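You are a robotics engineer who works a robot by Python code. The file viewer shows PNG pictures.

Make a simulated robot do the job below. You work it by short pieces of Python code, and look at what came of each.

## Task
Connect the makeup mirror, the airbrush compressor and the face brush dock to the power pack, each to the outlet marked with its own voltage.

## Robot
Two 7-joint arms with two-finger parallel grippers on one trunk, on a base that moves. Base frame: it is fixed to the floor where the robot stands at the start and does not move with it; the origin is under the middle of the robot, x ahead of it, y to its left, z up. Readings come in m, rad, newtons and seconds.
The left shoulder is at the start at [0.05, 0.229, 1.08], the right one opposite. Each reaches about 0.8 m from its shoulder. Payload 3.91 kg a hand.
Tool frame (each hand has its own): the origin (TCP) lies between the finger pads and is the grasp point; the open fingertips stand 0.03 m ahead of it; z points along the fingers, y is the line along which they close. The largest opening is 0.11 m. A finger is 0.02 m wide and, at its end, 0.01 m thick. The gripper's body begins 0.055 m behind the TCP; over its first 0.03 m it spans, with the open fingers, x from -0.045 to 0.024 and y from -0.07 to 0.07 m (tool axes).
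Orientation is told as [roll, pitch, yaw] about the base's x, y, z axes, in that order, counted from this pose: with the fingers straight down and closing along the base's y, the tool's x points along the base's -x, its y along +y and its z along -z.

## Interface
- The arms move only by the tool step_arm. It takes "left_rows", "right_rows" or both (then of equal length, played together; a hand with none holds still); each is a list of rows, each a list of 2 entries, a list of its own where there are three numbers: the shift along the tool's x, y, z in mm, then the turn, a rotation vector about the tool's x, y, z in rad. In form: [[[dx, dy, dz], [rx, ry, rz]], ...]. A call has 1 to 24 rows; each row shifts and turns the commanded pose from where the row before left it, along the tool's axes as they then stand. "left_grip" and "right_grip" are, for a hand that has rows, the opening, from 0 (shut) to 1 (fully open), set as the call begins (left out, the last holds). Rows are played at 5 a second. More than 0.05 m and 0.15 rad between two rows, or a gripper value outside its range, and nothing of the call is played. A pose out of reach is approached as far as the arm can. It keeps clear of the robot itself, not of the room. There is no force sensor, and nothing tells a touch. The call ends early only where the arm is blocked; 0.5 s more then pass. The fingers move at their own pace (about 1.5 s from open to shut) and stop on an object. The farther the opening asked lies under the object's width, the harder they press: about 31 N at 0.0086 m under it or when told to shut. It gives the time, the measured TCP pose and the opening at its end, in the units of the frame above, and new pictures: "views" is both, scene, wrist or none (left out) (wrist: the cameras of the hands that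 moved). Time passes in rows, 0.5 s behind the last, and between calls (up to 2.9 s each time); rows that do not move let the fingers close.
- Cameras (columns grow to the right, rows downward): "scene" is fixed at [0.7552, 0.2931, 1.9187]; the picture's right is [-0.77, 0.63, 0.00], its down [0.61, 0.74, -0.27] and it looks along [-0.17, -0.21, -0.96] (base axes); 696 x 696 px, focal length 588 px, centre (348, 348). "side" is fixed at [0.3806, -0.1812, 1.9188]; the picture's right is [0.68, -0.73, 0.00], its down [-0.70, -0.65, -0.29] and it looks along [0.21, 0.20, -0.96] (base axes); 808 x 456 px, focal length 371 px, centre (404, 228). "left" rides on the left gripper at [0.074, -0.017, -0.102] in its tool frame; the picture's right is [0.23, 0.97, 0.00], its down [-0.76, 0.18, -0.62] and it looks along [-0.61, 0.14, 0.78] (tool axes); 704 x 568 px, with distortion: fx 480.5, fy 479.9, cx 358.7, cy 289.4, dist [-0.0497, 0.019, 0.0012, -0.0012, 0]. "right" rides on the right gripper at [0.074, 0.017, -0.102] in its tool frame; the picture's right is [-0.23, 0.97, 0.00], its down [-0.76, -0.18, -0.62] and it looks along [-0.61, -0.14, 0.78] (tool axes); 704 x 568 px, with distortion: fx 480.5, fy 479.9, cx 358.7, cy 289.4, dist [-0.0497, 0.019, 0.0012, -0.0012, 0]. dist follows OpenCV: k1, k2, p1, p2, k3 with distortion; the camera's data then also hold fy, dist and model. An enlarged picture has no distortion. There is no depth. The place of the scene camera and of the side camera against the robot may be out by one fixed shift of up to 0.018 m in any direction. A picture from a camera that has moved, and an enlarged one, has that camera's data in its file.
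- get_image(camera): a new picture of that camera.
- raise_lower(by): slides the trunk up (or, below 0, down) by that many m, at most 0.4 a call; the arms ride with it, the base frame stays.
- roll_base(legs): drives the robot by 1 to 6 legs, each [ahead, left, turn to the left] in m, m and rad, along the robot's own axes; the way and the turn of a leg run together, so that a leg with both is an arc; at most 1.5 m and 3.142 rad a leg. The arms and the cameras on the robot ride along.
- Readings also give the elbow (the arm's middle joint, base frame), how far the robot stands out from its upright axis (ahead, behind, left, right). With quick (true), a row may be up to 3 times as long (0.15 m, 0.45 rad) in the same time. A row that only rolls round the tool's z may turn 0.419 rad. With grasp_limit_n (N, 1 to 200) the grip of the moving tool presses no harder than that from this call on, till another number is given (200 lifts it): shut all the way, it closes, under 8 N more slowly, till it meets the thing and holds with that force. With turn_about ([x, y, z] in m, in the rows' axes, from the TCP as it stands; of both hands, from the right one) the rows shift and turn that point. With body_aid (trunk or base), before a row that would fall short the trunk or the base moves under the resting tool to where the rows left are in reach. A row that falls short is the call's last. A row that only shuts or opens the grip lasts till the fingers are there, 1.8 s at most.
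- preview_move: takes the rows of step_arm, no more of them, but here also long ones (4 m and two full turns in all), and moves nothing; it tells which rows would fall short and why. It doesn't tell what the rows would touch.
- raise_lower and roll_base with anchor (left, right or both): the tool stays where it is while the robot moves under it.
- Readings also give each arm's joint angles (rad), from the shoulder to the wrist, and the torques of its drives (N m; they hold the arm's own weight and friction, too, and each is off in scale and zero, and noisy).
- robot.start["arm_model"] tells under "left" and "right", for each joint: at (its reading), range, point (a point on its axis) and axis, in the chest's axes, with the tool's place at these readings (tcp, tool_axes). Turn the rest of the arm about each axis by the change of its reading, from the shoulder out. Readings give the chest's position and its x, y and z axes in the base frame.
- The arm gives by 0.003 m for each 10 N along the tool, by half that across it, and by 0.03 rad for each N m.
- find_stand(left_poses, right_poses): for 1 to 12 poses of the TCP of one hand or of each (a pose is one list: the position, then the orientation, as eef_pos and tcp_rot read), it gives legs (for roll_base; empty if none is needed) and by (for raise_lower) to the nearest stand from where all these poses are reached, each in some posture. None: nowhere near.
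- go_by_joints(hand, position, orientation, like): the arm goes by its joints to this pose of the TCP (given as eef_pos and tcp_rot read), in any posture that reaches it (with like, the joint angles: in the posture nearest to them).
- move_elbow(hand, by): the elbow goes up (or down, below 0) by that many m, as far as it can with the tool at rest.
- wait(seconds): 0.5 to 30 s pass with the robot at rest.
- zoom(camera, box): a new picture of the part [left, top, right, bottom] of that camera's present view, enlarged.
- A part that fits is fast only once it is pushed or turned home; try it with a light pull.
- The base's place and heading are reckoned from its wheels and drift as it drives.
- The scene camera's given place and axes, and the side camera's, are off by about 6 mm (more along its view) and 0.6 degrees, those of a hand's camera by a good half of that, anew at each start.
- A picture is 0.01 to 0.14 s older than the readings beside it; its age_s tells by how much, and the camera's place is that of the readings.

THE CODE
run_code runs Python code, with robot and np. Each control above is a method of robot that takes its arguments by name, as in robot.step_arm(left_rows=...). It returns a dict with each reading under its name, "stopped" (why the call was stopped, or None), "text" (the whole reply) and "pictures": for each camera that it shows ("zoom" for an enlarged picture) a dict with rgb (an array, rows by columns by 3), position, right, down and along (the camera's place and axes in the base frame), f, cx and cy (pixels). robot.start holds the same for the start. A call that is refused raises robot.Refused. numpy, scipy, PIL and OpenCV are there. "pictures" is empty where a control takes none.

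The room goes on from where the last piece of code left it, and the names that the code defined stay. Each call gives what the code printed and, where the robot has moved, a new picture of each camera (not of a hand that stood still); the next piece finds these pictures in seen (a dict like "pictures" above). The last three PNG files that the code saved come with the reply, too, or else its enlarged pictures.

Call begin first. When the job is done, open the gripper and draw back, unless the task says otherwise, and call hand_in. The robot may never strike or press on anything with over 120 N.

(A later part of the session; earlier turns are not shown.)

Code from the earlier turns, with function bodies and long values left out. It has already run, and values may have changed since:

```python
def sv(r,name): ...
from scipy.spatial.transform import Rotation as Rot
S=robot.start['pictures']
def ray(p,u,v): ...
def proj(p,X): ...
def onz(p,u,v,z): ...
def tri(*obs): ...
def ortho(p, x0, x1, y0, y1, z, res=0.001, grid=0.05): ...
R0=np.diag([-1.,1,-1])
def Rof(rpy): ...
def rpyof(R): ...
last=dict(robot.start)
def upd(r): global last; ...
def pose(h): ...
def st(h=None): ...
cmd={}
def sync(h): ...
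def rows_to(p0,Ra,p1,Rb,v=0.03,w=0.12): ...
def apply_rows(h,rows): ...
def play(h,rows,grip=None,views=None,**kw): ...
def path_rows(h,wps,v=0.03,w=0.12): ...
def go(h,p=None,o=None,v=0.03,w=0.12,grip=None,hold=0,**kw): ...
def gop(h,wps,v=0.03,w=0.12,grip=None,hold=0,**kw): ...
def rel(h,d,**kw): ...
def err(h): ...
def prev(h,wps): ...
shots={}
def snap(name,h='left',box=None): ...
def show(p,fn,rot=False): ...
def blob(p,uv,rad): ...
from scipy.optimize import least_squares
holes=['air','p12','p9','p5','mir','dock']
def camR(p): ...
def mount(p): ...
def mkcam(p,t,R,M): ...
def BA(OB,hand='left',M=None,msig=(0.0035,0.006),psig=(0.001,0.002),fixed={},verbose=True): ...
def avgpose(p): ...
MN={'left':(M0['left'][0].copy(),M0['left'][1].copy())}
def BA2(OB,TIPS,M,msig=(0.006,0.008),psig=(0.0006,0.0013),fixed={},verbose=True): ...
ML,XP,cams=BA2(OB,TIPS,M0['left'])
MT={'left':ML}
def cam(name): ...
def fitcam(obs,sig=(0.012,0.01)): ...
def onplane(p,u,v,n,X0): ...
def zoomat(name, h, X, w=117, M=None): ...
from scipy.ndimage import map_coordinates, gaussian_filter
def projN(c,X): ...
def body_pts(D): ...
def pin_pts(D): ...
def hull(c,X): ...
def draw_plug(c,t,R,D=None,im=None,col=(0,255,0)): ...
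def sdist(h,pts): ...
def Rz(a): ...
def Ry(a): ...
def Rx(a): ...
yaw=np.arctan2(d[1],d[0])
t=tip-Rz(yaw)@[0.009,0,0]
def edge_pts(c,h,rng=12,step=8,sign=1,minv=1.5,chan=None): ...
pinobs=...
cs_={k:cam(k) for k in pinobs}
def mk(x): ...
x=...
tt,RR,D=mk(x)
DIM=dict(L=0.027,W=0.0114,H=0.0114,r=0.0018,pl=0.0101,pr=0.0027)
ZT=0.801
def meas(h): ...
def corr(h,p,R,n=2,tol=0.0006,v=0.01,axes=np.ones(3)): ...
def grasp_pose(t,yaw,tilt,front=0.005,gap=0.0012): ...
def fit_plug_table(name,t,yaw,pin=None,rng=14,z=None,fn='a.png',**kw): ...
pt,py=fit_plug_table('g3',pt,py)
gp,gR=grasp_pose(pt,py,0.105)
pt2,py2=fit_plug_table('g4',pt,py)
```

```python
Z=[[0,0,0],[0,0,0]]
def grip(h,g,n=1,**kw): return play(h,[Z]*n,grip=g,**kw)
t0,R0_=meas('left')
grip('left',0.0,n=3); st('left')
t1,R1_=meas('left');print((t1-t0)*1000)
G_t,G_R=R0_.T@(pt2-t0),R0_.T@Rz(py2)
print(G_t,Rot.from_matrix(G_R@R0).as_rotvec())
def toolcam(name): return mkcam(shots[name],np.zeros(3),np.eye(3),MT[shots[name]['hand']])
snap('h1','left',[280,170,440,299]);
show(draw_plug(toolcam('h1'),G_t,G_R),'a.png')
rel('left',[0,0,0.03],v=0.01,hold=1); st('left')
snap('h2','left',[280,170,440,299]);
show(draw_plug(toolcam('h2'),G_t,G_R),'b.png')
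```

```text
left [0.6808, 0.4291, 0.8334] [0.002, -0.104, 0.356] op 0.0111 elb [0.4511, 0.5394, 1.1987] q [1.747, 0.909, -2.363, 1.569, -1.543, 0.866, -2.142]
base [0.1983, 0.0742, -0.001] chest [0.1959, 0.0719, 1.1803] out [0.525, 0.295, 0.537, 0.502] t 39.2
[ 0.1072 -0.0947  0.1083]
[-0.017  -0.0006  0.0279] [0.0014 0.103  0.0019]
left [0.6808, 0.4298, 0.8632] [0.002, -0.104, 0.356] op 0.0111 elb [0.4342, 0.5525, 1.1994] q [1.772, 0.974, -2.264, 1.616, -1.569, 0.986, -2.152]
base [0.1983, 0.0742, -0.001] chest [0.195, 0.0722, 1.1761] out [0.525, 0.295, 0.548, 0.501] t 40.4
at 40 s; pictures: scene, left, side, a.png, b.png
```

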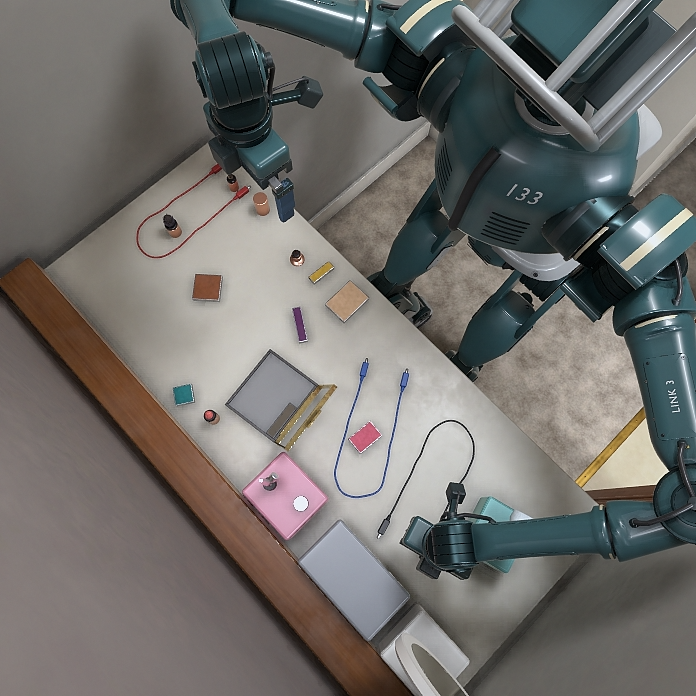

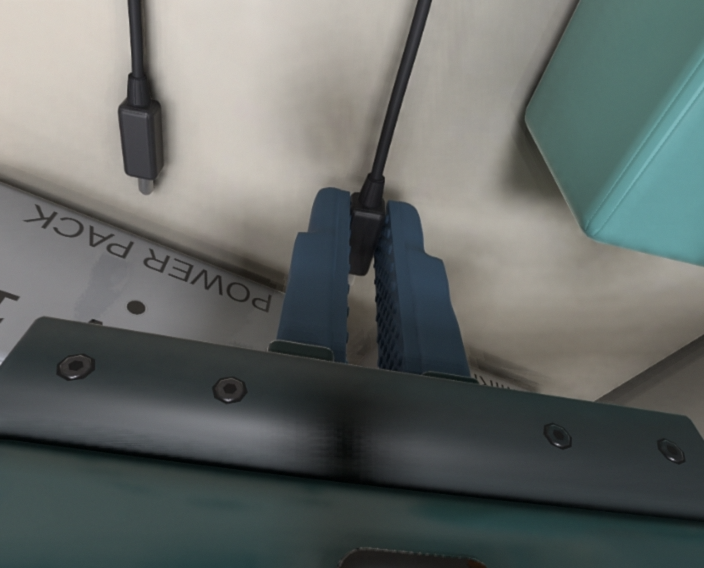

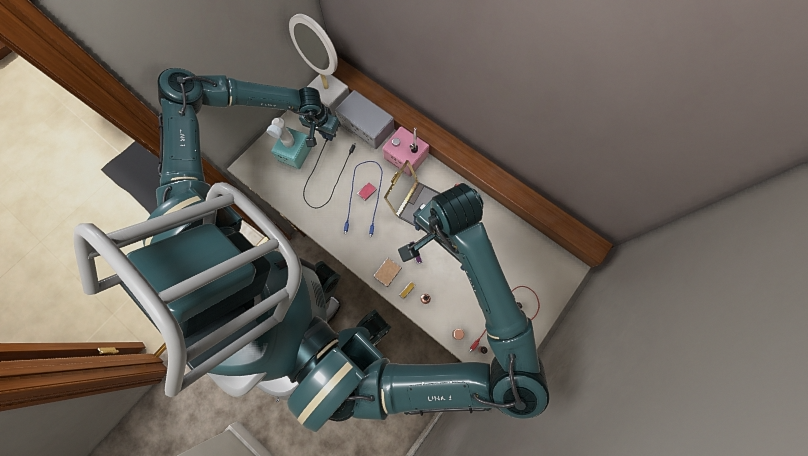

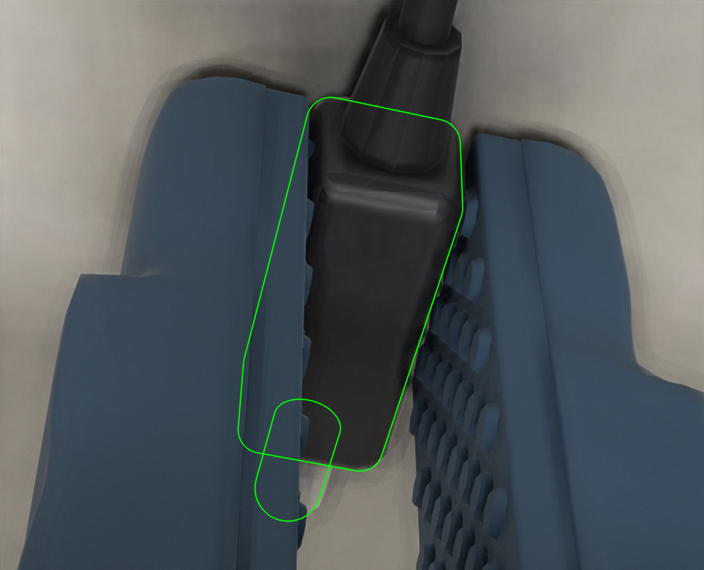

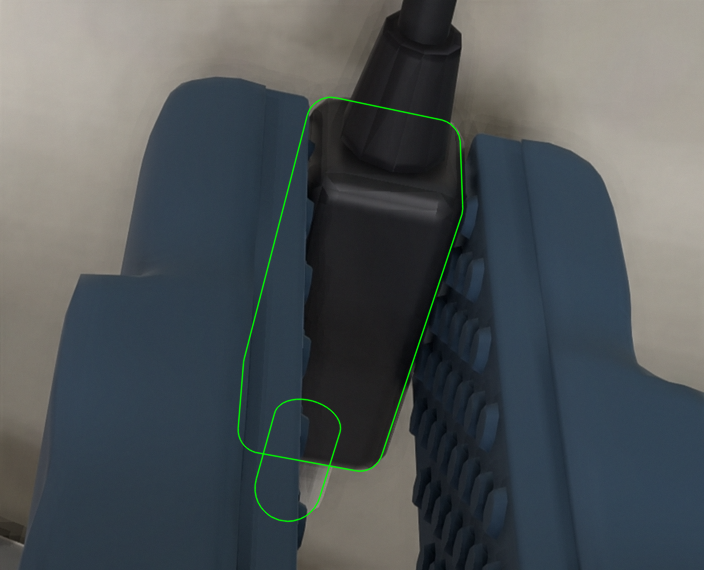

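```python
FY=0.068
def toolfor(tp,Rp):
    R=Rp@G_R.T; return np.array(tp)-R@G_t,R
def plugpose(t,R): return t+R@G_t,R@G_R
Rp=Rz(FY)@Rx(-0.17)
nF=Rz(FY)@[1,0,0]
w1=toolfor([0.715,0.43,0.925],Rz(0.2))
w2=toolfor([0.728,0.49,0.925],Rp)
w3=toolfor(XP['mir']-0.020*nF+[0,0,0.084],Rp)
print(w1[0],w2[0],w3[0])
prev('left',[w1,w2,w3,toolfor(XP['mir'],Rp)])
gop('left',[w1],v=0.015,hold=1); st('left')
gop('left',[w2],v=0.015,hold=1); st('left')
```

```text
[0.6955 0.4265 0.951 ] [0.7079 0.4935 0.9505] [0.7076 0.5471 0.9508]
left hand would fall short: row 4 (row 4: joint 7 at its end (1 is at the shoulder); short by 0.077 m and 0.0 rad; another posture of the arm reaches the last pose; with body_aid the robot looks for a place from which the rows are in reach)
left [0.695, 0.4242, 0.9521] [0.003, -0.098, 0.205] op 0.0111 elb [0.422, 0.5557, 1.2223] q [1.862, 1.019, -2.091, 1.628, -1.503, 1.227, -2.358]
base [0.1983, 0.0742, -0.001] chest [0.1963, 0.0733, 1.179] out [0.539, 0.295, 0.553, 0.502] t 42.2
left [0.7084, 0.493, 0.9529] [-0.172, -0.098, 0.09] op 0.0111 elb [0.3989, 0.5722, 1.2037] q [1.78, 1.122, -2.004, 1.388, -1.292, 1.204, -2.868]
base [0.1983, 0.0742, -0.001] chest [0.1965, 0.0735, 1.179] out [0.55, 0.295, 0.563, 0.502] t 43.6
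at 44 s; pictures: scene, left, side
```

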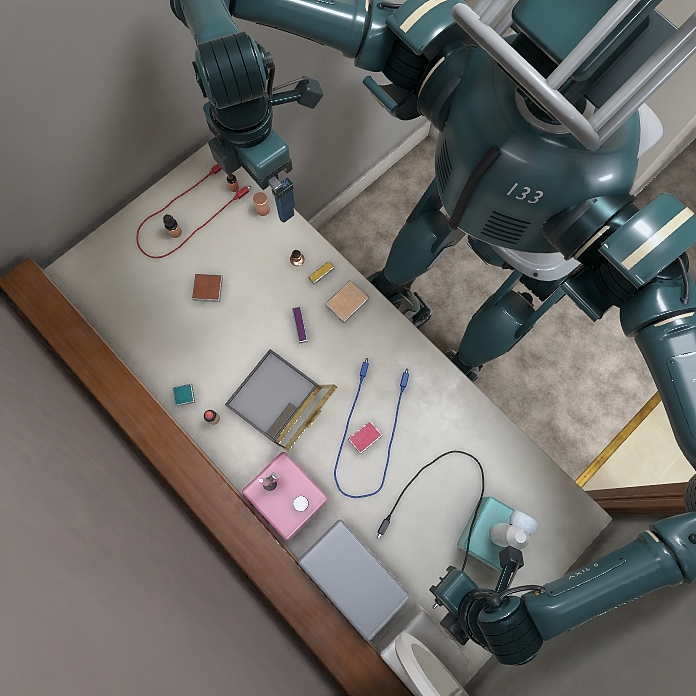

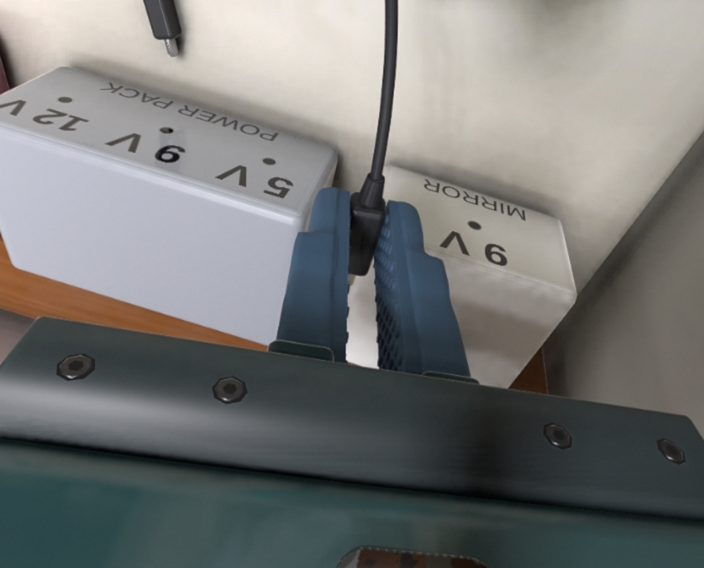

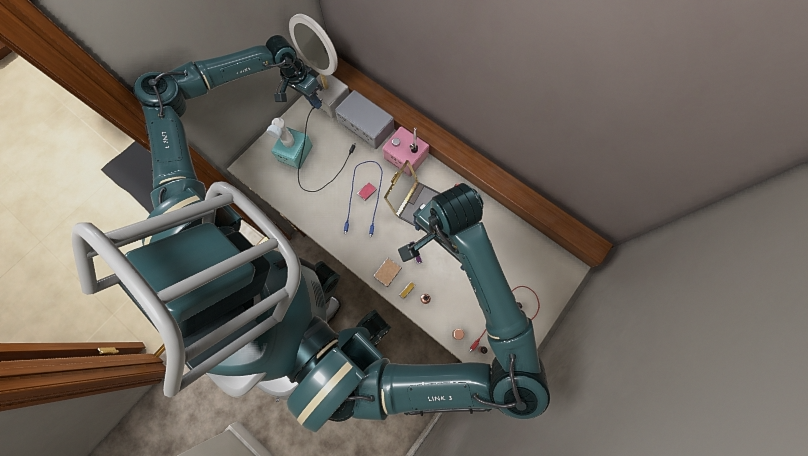

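```python
AM=robot.start['arm_model']
def fk(h,q,chest=None):
    m=AM[h];R=np.eye(3);t=np.zeros(3);pts=[]
    for i in range(7):
        a=np.array(m['axis'][i]);a=a/np.linalg.norm(a);p=np.array(m['point'][i]);pts.append(R@p+t)
        Ri=Rot.from_rotvec(a*(q[i]-m['at'][i])).as_matrix()
        t=t+R@(p-Ri@p);R=R@Ri
    cp,cR=chest or (np.array(last['chest position']),np.array(last['chest axes']).T)
    T=np.array(m['tool_axes']).T
    return cp+cR@(R@np.array(m['tcp'])+t),cR@R@T,[cp+cR@p for p in pts]
def ik(h,p,R,q0,chest=None,q3=None):
    def f(q):
        t,Rq,pts=fk(h,q,chest)
        r=[(t-p)*100,Rot.from_matrix(Rq@R.T).as_rotvec()*20,(q-q0)*0.01]
        if q3 is not None: r.append([(q[2]-q3)*10])
        return np.concatenate(r)
    r=least_squares(f,np.array(q0,float));t,Rq,pts=fk(h,r.x,chest)
    return r.x,np.linalg.norm(t-p),pts[3]
q=np.array(last['left_joint angles']);print(fk('left',q)[0],fk('left',q)[2][3],last['left_eef_pos'],rpyof(fk('left',q)[1]))
for dz in (0,-0.1):
  ch=(np.array(last['chest position'])+[0,0,dz],np.array(last['chest axes']).T)
  for roll in (0,-0.08,-0.17):
    for q3 in (-1.6,-2.0,-2.4):
        p,R=toolfor(XP['mir'],Rz(FY)@Rx(roll));qq,e,el=ik('left',p,R,q,ch,q3)
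        print(dz,roll,qq.round(2),round(e,4),el)
```

```text
[0.7092 0.4924 0.9523] [0.3984 0.5729 1.2021] [0.7084, 0.493, 0.9529] [-0.1733 -0.0978  0.0873]
0 0 [ 1.33  1.04 -1.6   1.15 -1.61  1.2  -2.94] 0.0 [0.4189 0.5579 1.1362]
0 0 [ 1.56  1.01 -2.    1.15 -1.41  1.07 -2.95] 0.0 [0.4299 0.5536 1.1691]
0 0 [ 1.77  0.92 -2.4   1.15 -1.15  0.93 -3.  ] 0.0 [0.4461 0.5399 1.2034]
0 -0.08 [ 1.33  1.04 -1.6   1.1  -1.5   1.19 -3.02] 0.0 [0.4175 0.5588 1.1361]
0 -0.08 [ 1.55  1.01 -2.    1.1  -1.29  1.06 -3.05] 0.0 [0.4282 0.5547 1.1677]
0 -0.08 [ 1.76  0.93 -2.4   1.1  -1.02  0.93 -3.12] 0.0 [0.4443 0.5418 1.2004]
0 -0.17 [ 1.32  1.04 -1.6   1.04 -1.38  1.18 -3.12] 0.0 [0.4173 0.5587 1.135 ]
0 -0.17 [ 1.54  1.01 -2.    1.04 -1.16  1.07 -3.16] 0.0 [0.4278 0.5549 1.1651]
0 -0.17 [ 1.73  0.94 -2.4   1.04 -0.87  0.95 -3.25] 0.0 [0.4436 0.5427 1.1957]
-0.1 0 [ 1.54  1.09 -1.6   1.24 -1.59  1.41 -2.92] 0.0 [0.4092 0.5675 1.0735]
-0.1 0 [ 1.79  1.07 -2.    1.24 -1.41  1.29 -2.93] 0.0 [0.4128 0.5638 1.1075]
-0.1 0 [ 2.02  0.98 -2.4   1.24 -1.19  1.14 -2.97] 0.0 [0.4212 0.5512 1.1452]
-0.1 -0.08 [ 1.54  1.1  -1.6   1.19 -1.5   1.4  -2.98] 0.0 [0.4072 0.5687 1.0733]
-0.1 -0.08 [ 1.79  1.07 -2.    1.19 -1.32  1.28 -3.  ] 0.0 [0.4108 0.5652 1.106 ]
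-0.1 -0.08 [ 2.01  0.99 -2.4   1.19 -1.09  1.14 -3.05] 0.0 [0.4193 0.5533 1.1422]
-0.1 -0.17 [ 1.53  1.11 -1.6   1.14 -1.4   1.39 -3.05] 0.0 [0.406  0.5694 1.0724]
-0.1 -0.17 [ 1.78  1.08 -2.    1.14 -1.21  1.27 -3.08] 0.0 [0.4098 0.566  1.1038]
-0.1 -0.17 [ 1.99  1.   -2.4   1.14 -0.98  1.15 -3.15] 0.0 [0.4185 0.5549 1.1382]
at 44 s; pictures: none, as the robot has not moved
```

```python
gop('left',[w1,toolfor([0.705,0.435,0.85],Rz(0.3))],v=0.015,hold=1)
p,R=toolfor([0.705,0.437,0.8067+0.004],Rz(0.3))
go('left',p,R,v=0.012,hold=1);corr('left',p,R,n=1)
rel('left',[0,0,-0.0037],v=0.004,hold=1)
grip('left',0.3,n=2)
rel('left',[0,0,0.07],v=0.02)
go('left',[0.62,0.28,1.12],[0,0,0.1]); st('left')
q=np.array(last['left_joint angles']);qf=q.copy();qf[4]+=np.pi;qf[5]*=-1;qf[6]+=np.pi;print(qf,fk('left',qf)[0],rpyof(fk('left',qf)[1]))
```

```text
corr [-0.4276  0.7386 -0.6881] [ 3.596  -7.3266 -3.1338]
 final [ 0.2035  0.5166 -0.4055] [ 0.6452  4.9732 -3.2263]
left [0.6191, 0.2783, 1.1218] [0.0, -0.002, 0.106] op 0.0328 elb [0.4368, 0.5159, 1.2925] q [2.152, 0.834, -1.866, 1.862, -1.166, 1.602, -2.054]
base [0.1983, 0.0742, -0.001] chest [0.1954, 0.0726, 1.1769] out [0.469, 0.295, 0.514, 0.501] t 53.7
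[ 2.152   0.834  -1.866   1.862   1.9756 -1.602   1.0876] [0.619  0.2779 1.1222] [-0.0013 -0.0029  0.1053]
at 54 s; pictures: scene, left, side
```

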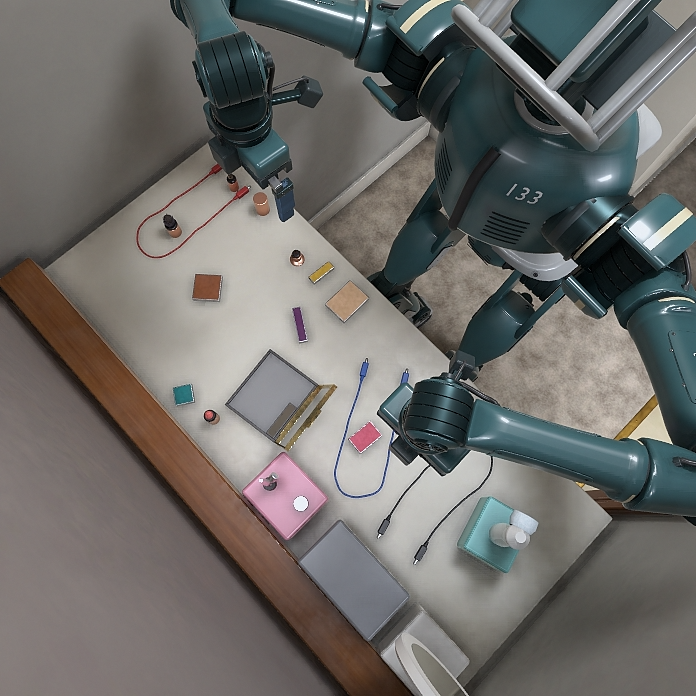

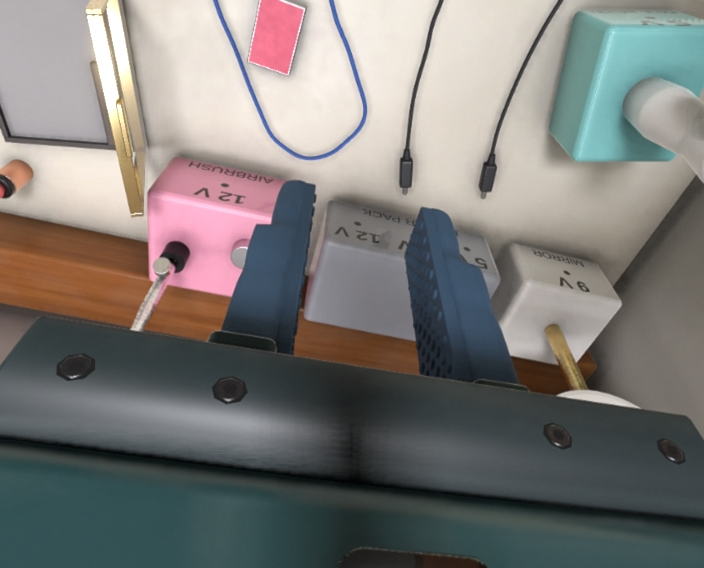

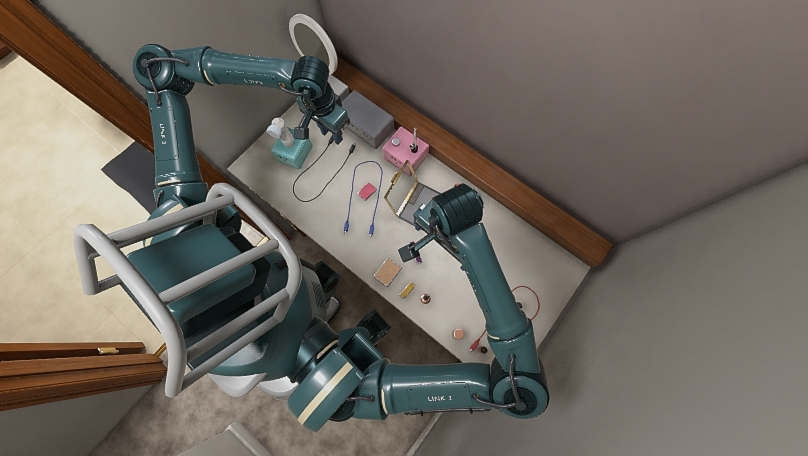

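```python
def jpath(h,qa,qb,n):
    # rows that follow a joint-space line
    return [fk(h,qa+(qb-qa)*s)[:2] for s in np.linspace(0,1,n+1)[1:]]
q=np.array(last['left_joint angles']);q1=q.copy();q1[5]=0.55
gop('left',jpath('left',q,q1,9),v=0.045,w=0.14,hold=1); st('left')
q=np.array(last['left_joint angles']);qf=q.copy();qf[4]+=np.pi;qf[5]*=-1;qf[6]+=np.pi;print(qf)
r=upd(robot.go_by_joints(hand='left',position=last['left_eef_pos'],orientation=last['left_tcp_rot'],like=[float(a) for a in qf]));sync('left');st('left')
```

```text
left [0.7115, 0.1393, 1.2209] [-0.998, -0.412, 0.33] op 0.0328 elb [0.4508, 0.5214, 1.2603] q [1.969, 0.846, -1.625, 1.85, -1.302, 0.681, -1.988]
base [0.1983, 0.0742, -0.001] chest [0.1954, 0.0726, 1.1769] out [0.541, 0.295, 0.511, 0.501] t 55.8
[ 1.969   0.846  -1.625   1.85    1.8396 -0.681   1.1536]
left [0.7117, 0.1393, 1.2201] [-1.0, -0.412, 0.329] op 0.0328 elb [0.4536, 0.5182, 1.2539] q [1.906, 0.848, -1.557, 1.85, 1.799, -0.712, 1.161]
base [0.1983, 0.0742, -0.001] chest [0.196, 0.0731, 1.1787] out [0.542, 0.295, 0.51, 0.502] t 60.4
at 60 s; pictures: scene, left, side
```

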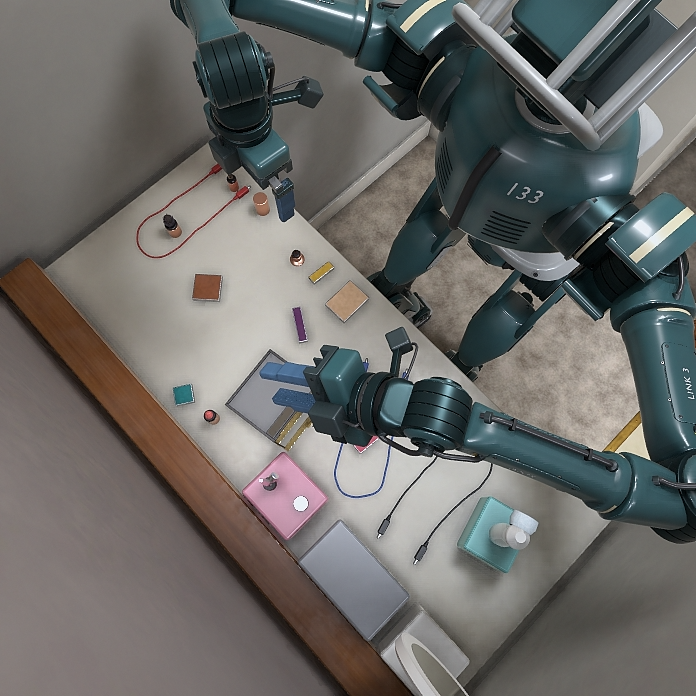

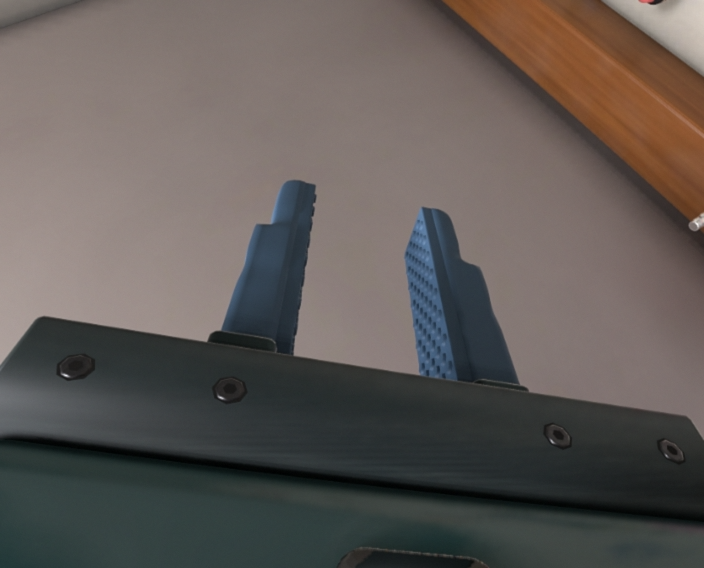

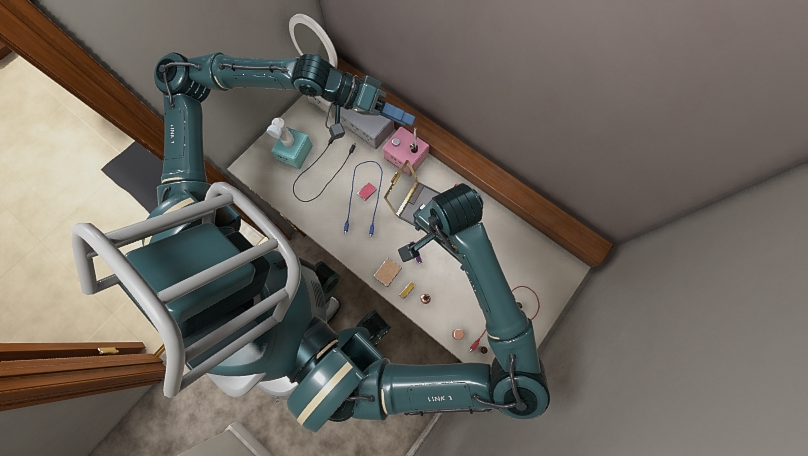

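```python
q=np.array(last['left_joint angles']);q1=q.copy();q1[5]=-1.5
gop('left',jpath('left',q,q1,7)+[([0.65,0.35,1.06],[0,-0.105,0.3])],v=0.045,w=0.14,hold=1); st('left')
rp=S['right'];t_,R_=np.array(robot.start['right_eef_pos']),Rof(robot.start['right_tcp_rot'])
Cn=np.array([[-0.2284,0.9736,0],[-0.7617,-0.1788,-0.6229],[-0.6064,-0.1421,0.7824]]).T
u_,_,vt_=np.linalg.svd(Cn);Cn=u_@vt_
MN['right']=(np.array([0.0744,0.0169,-0.1005]),Cn);print(R_.T@camR(rp),R_.T@(rp['position']-t_))
def lookpose(h,cp,target,up=0.12):
    M=MT.get(h,MN[h]);d=np.array(target)-cp;d/=np.linalg.norm(d)
    v=M[1]@np.array([0,-up,1.]);v/=np.linalg.norm(v)
    def f(x): return Rof([0,x[0],x[1]])@v-d
    x=least_squares(f,[-0.5,np.arctan2(d[1],d[0])]).x;R=Rof([0,x[0],x[1]])
    return np.array(cp)-R@M[0],R
p,R=lookpose('right',np.array([0.55,0.08,1.02]),XP['mir']);print(p,rpyof(R))
qr=np.array(last['right_joint angles'])
for q3 in(-1.2,-1.6,-2.0): print(ik('right',p,R,qr,q3=q3))
prev('right',[([0.58,0.05,1.12],[0,-0.3,0.6]),(p,R)])
```

```text
left [0.6486, 0.3502, 1.0625] [0.002, -0.107, 0.3] op 0.0328 elb [0.4158, 0.5524, 1.2483] q [2.009, 1.014, -1.885, 1.883, 1.709, -1.518, 1.14]
base [0.1983, 0.0742, -0.001] chest [0.1953, 0.0727, 1.1785] out [0.493, 0.295, 0.55, 0.502] t 63.1
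[[-0.2284 -0.7617 -0.6064]
 [ 0.9736 -0.18   -0.1405]
 [-0.0022 -0.6225  0.7827]] [ 0.0733  0.0154 -0.101 ]
[0.5991 0.1922 0.9895] [-0.     -0.6872  1.2964]
(array([ 1.0811,  0.2115, -1.2   ,  1.8476, -2.1004,  1.2446, -2.9745]), np.float64(7.501520539548874e-08), array([ 0.5183, -0.2048,  1.0405]))
(array([ 1.4686,  0.2773, -1.6   ,  1.8477, -1.9027,  0.8862, -2.7877]), np.float64(4.991890530954055e-08), array([ 0.5458, -0.2237,  1.1469]))
(array([ 1.8558,  0.1884, -2.    ,  1.8478, -1.7265,  0.4983, -2.6377]), np.float64(3.028398882368676e-08), array([ 0.5418, -0.1982,  1.2571]))
every row is in reach
at 63 s; pictures: scene, left, side
```

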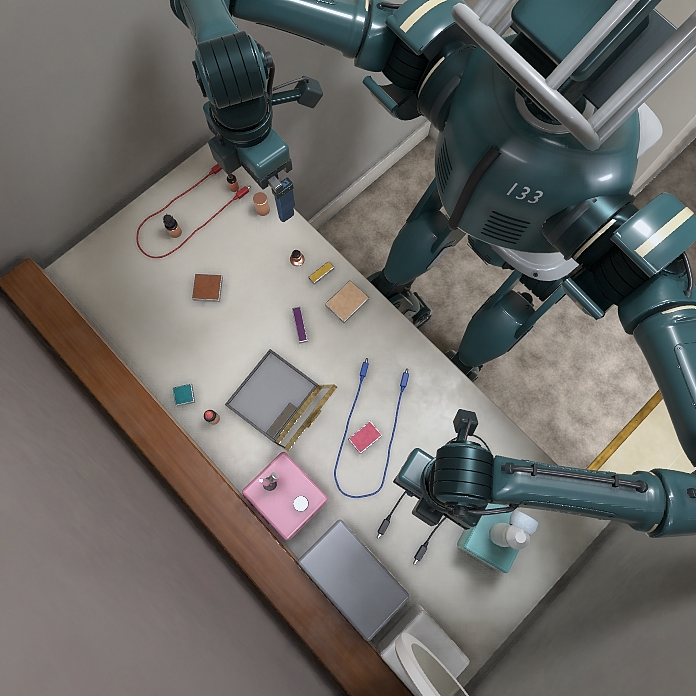

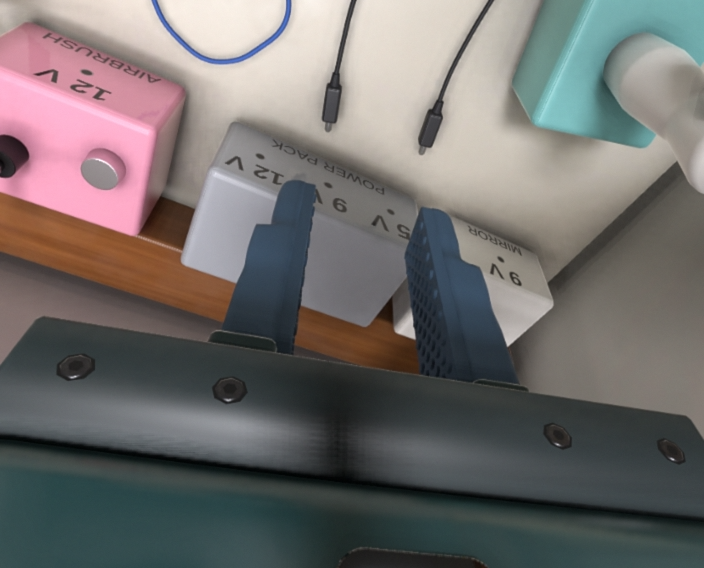

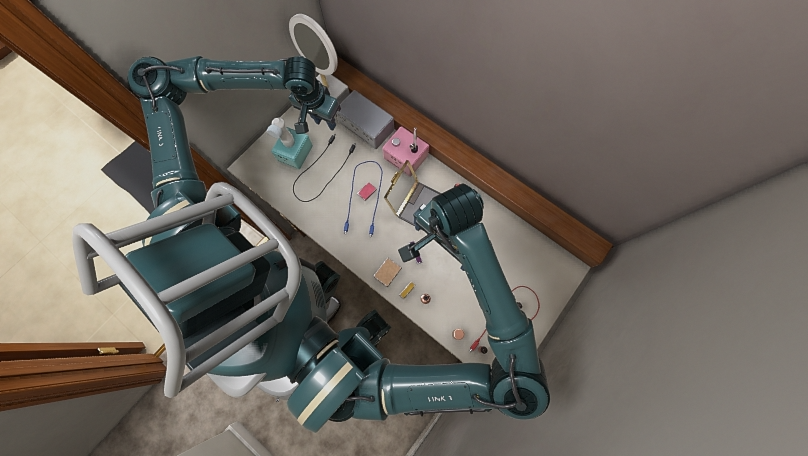

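```python
VP=(p,R)
sync('right')
go('right',[0.60,-0.05,1.16],[0,-0.3,0.3],hold=1); snap('r0','right')
go('right',[0.60,0.08,1.10],[0,-0.45,0.75],hold=1); snap('r1','right')
gp,gR=grasp_pose([0.705,0.437,0.8067],0.3,0.105)
go('left',gp+[0,0,0.10],gR,grip=0.33);go('left',gp+[0,0,0.02],gR,v=0.02,hold=1)
go('right',*VP,v=0.025,hold=1); snap('r2','right'); st()
show(np.hstack([shots[k]['rgb'] for k in('r0','r1')]),'a.png')
show(np.hstack([snap('rf1','right',[125,200,242,294])['rgb'],snap('rf2','right',[510,115,627,209])['rgb']]),'b.png')
zoomat('g5','left',[0.697,0.435,0.8067],w=200)
pt,py=fit_plug_table('g5',[0.705,0.437],0.3,fn='c.png',rng=25)
```

```text
left [0.6881, 0.4328, 0.8564] [0.001, -0.107, 0.3] op 0.0361 elb [0.4292, 0.5534, 1.1795] q [1.642, 1.005, -2.093, 1.581, 1.515, -1.044, 0.906]
right [0.6007, 0.1947, 0.9901] [-0.003, -0.688, 1.296] op 0.11 elb [0.5505, -0.2207, 1.1547] q [1.503, 0.271, -1.62, 1.847, -1.888, 0.869, -2.77]
base [0.1983, 0.0742, -0.001] chest [0.1958, 0.0735, 1.1737] out [0.531, 0.295, 0.55, 0.343] t 70.9
plug [0.7059 0.437  0.8067] 0.2950837135943432 83
at 71 s; pictures: scene, right, left, side, a.png, b.png, c.png
```

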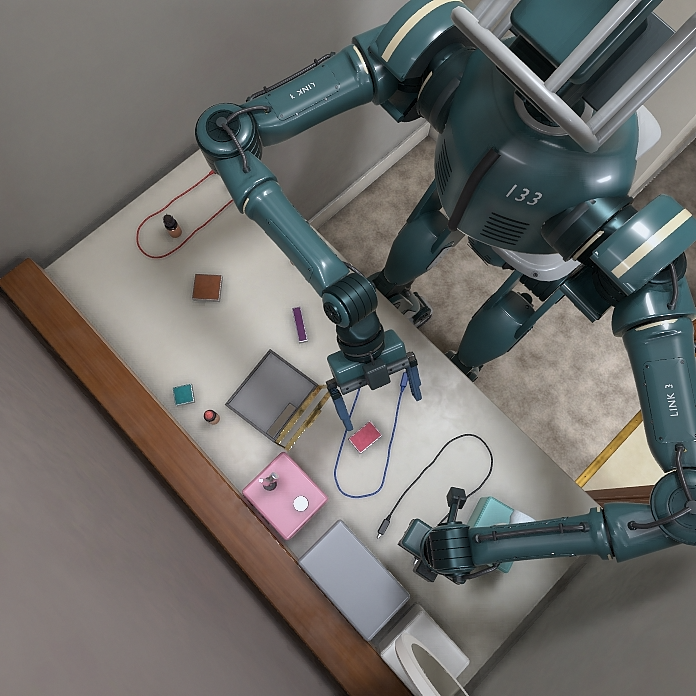

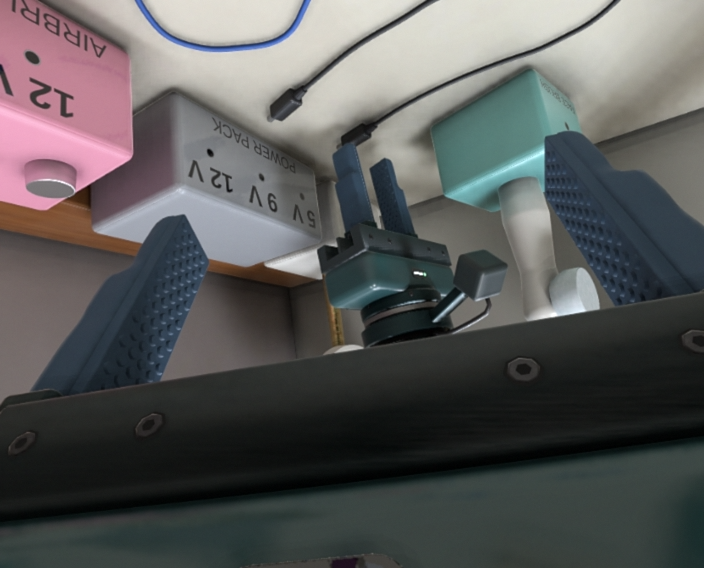

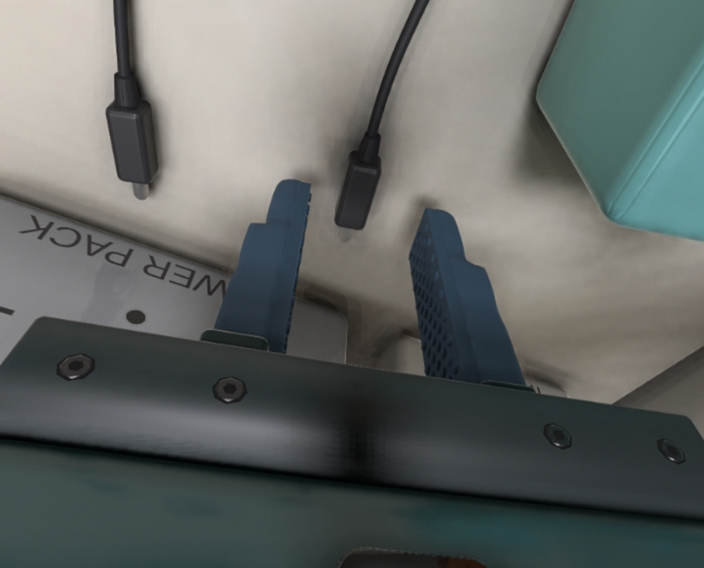

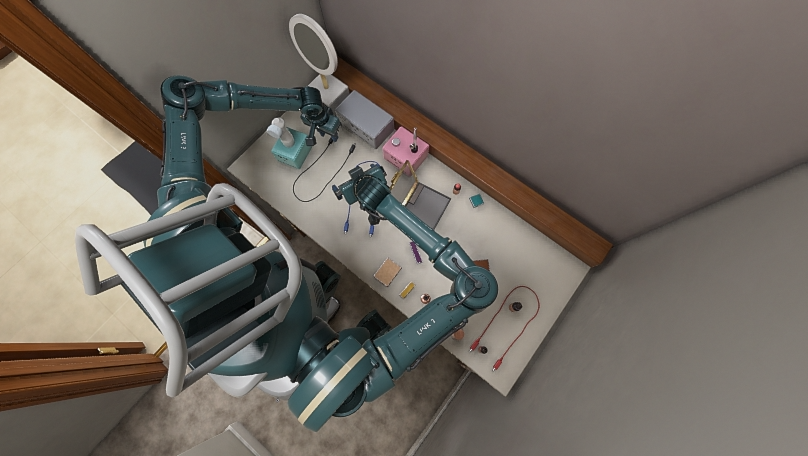

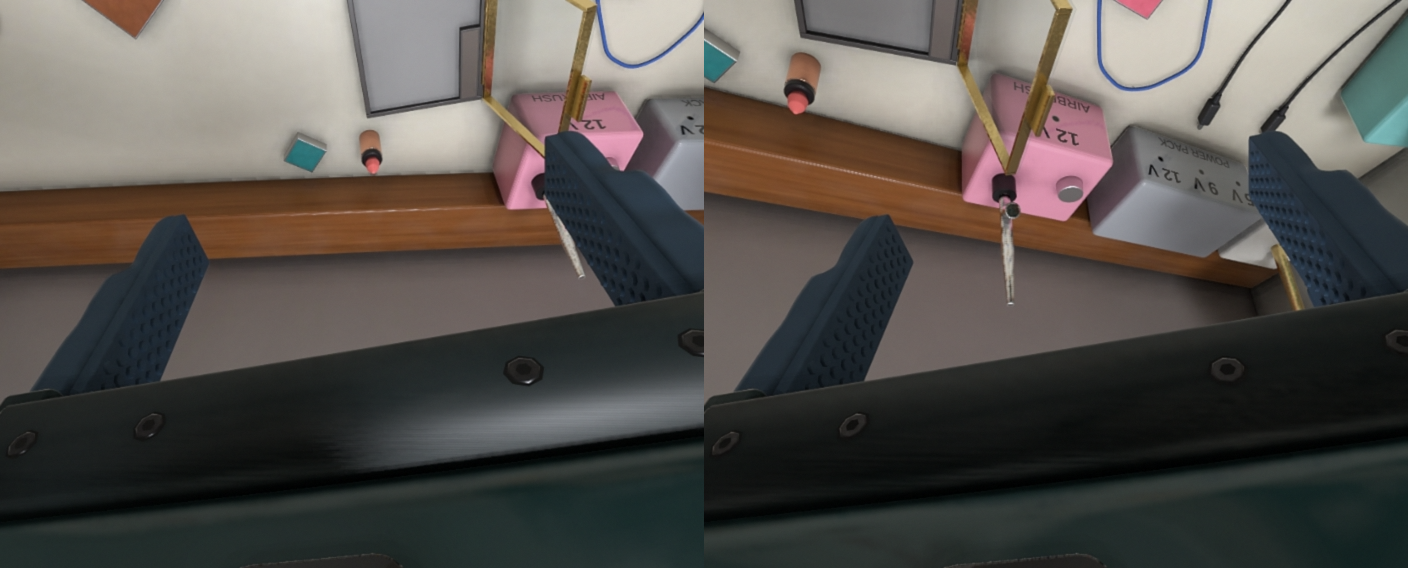

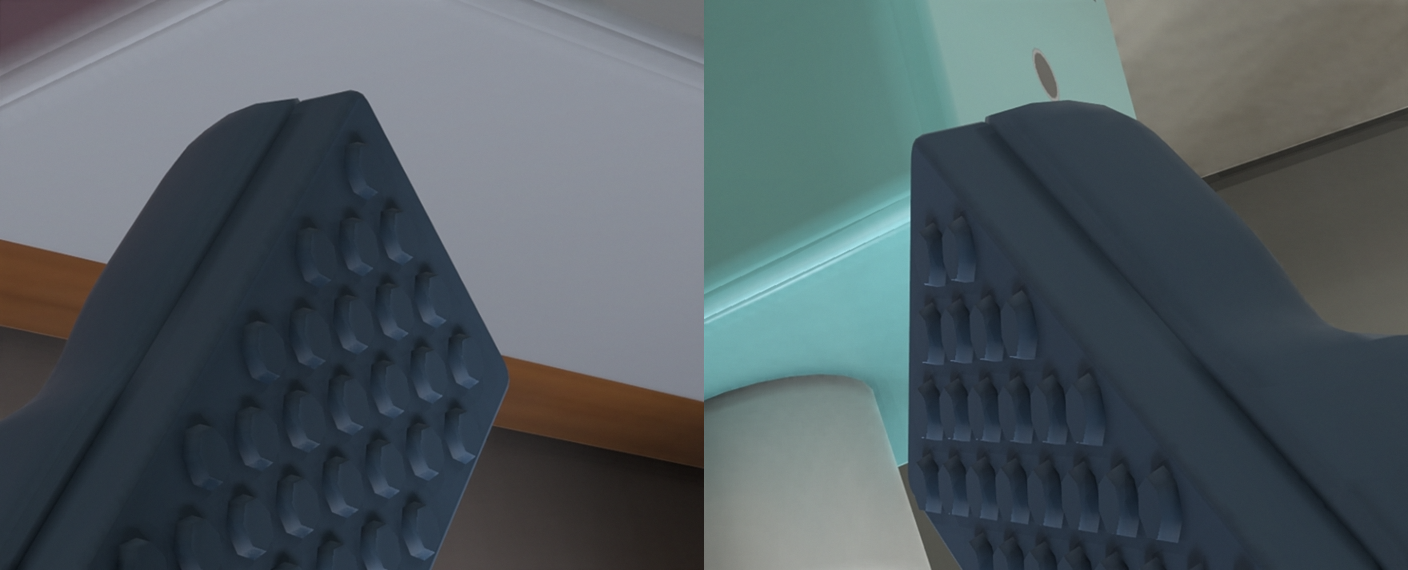

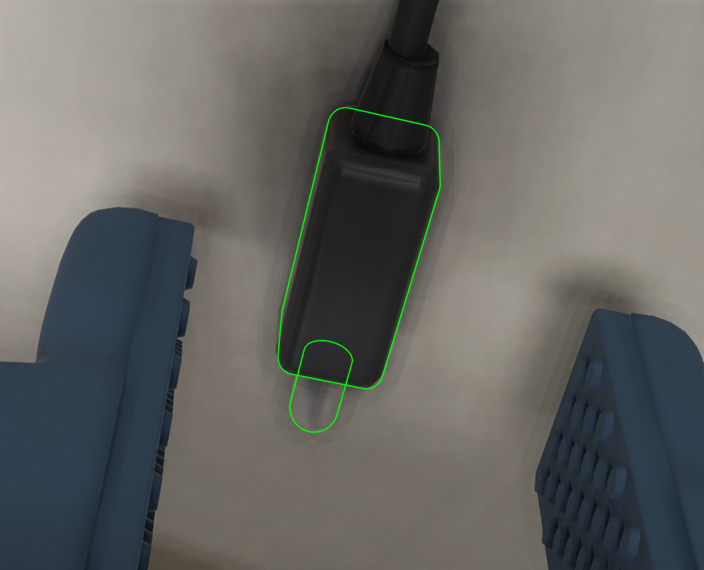

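```python
TR=[('rf1',[0.0096,-0.0557,0.0298],(357,91)),('rf1',[-0.0096,-0.0557,0.0298],(510,380)),('rf2',[0.0096,0.0557,0.0298],(209,137)),('rf2',[-0.0096,0.0557,0.0298],(207,492))]
OR={'r2':dict(air=(32,58),p12=(210,152),p9=(262,177),p5=(301,196),knob=(49,188),tR=(270,120)),'r1':dict(air=(351,119),p12=(456,158),p9=(499,172),p5=(535,184),knob=(367,194),tR=(495,128))}
OBR=[]
for s in OR:
    for k,uv in OR[s].items():
        sg=1.5
        if k in holes:
            b=blob(shots[s],uv,3)
            if b is not None and np.hypot(*(b[0]-uv))<2: uv=b[0];sg=0.5
        OBR.append((s,k,np.array(uv,float),sg))
MR,_,cr=BA2(OBR,TR,MN['right'],fixed=XP); MT['right']=MR
print([(k,(proj(cr[s],XP[k])-uv).round(1)) for s,k,uv,_ in OBR])
def pick(h,pt,py,tilt,name,front=0.005,**kw):
    gp,gR=grasp_pose(pt,py,tilt,front)
    t,Rm=meas(h)
    go(h,cmd[h][0]+(gp+[0,0,0.005]-t),gR@Rm.T@cmd[h][1],v=0.007,hold=1)
    corr(h,gp+[0,0,0.005],gR,n=1)
    t,Rm=meas(h)
    rel(h,[0,0,gp[2]-t[2]],v=0.004,hold=1)
    print('at grasp err',(meas(h)[0]-gp)*1000)
    zoomat(name,h,np.array(pt)-Rz(py)@[0.008,0,0],w=200)
    return fit_plug_table(name,pt,py,**kw)
def close(h,pt,py,name):
    global G_t,G_R
    t0,Ra=meas(h); grip(h,0.0,n=3); print('opening',last[h+'_opening'])
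    G_t,G_R=Ra.T@(pt-t0),Ra.T@Rz(py); print('G',G_t,Rot.from_matrix(G_R@R0).as_rotvec())
    rel(h,[0,0,0.03],v=0.01,hold=1)
    inhand(h,name)
def inhand(h,name,fn='b.png'):
    snap('_f',h);u,v=proj(toolcam('_f'),G_t+G_R@[-0.008,0,0])
    snap(name,h,[u-80,v-65,u+80,v+64]); show(draw_plug(toolcam(name),G_t,G_R),fn)
pt,py=pick('left',pt,py,0.105,'g6',front=0.006)
close('left',pt,py,'h3')
show(zoomat('rv','right',plugpose(*meas('left'))[0]),'c.png')
show(draw_plug(cam('rv'),*plugpose(*meas('left'))),'c.png')
```

```text
mount [ 0.0706  0.016  -0.1032] [-0.0038 -0.0009 -0.0027  0.0029 -0.0002  0.0031] sd [0.0004 0.0004 0.0005 0.002  0.0019 0.0021]
pose resid rms [0.0305 0.0981 0.1943 0.0174 0.1293 0.1609]
tip res [ 2.1045  5.0011  0.1251  1.5122 -0.1345  2.3446 -0.5446 -5.6899]
[('air', array([-0. , -0.1])), ('p12', array([-0.1, -0. ])), ('p9', array([-0.1, -0.2])), ('p5', array([0.2, 0.3])), ('knob', array([ 1.8, -0.6])), ('tR', array([-1. ,  0.8])), ('air', array([-0. ,  0.1])), ('p12', array([-0.1, -0. ])), ('p9', array([-2. , -0.5])), ('p5', array([0.3, 0. ])), ('knob', array([-0.7, -0.5])), ('tR', array([0.2, 0.6]))]
 corr [0.093  0.1595 1.0105] [-1.748   0.7428 -5.3074]
 final [ 0.0838 -0.1962  0.8409] [-1.4317  1.0643  3.9749]
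at grasp err [ 0.5678  0.4589 -0.334 ]
plug [0.7055 0.4367 0.8067] 0.2883728731327797 68
opening 0.0111
G [-0.0151 -0.0004  0.0278] [0.0011 0.1065 0.0029]
at 75 s; pictures: scene, left, side, a.png, b.png, c.png
```

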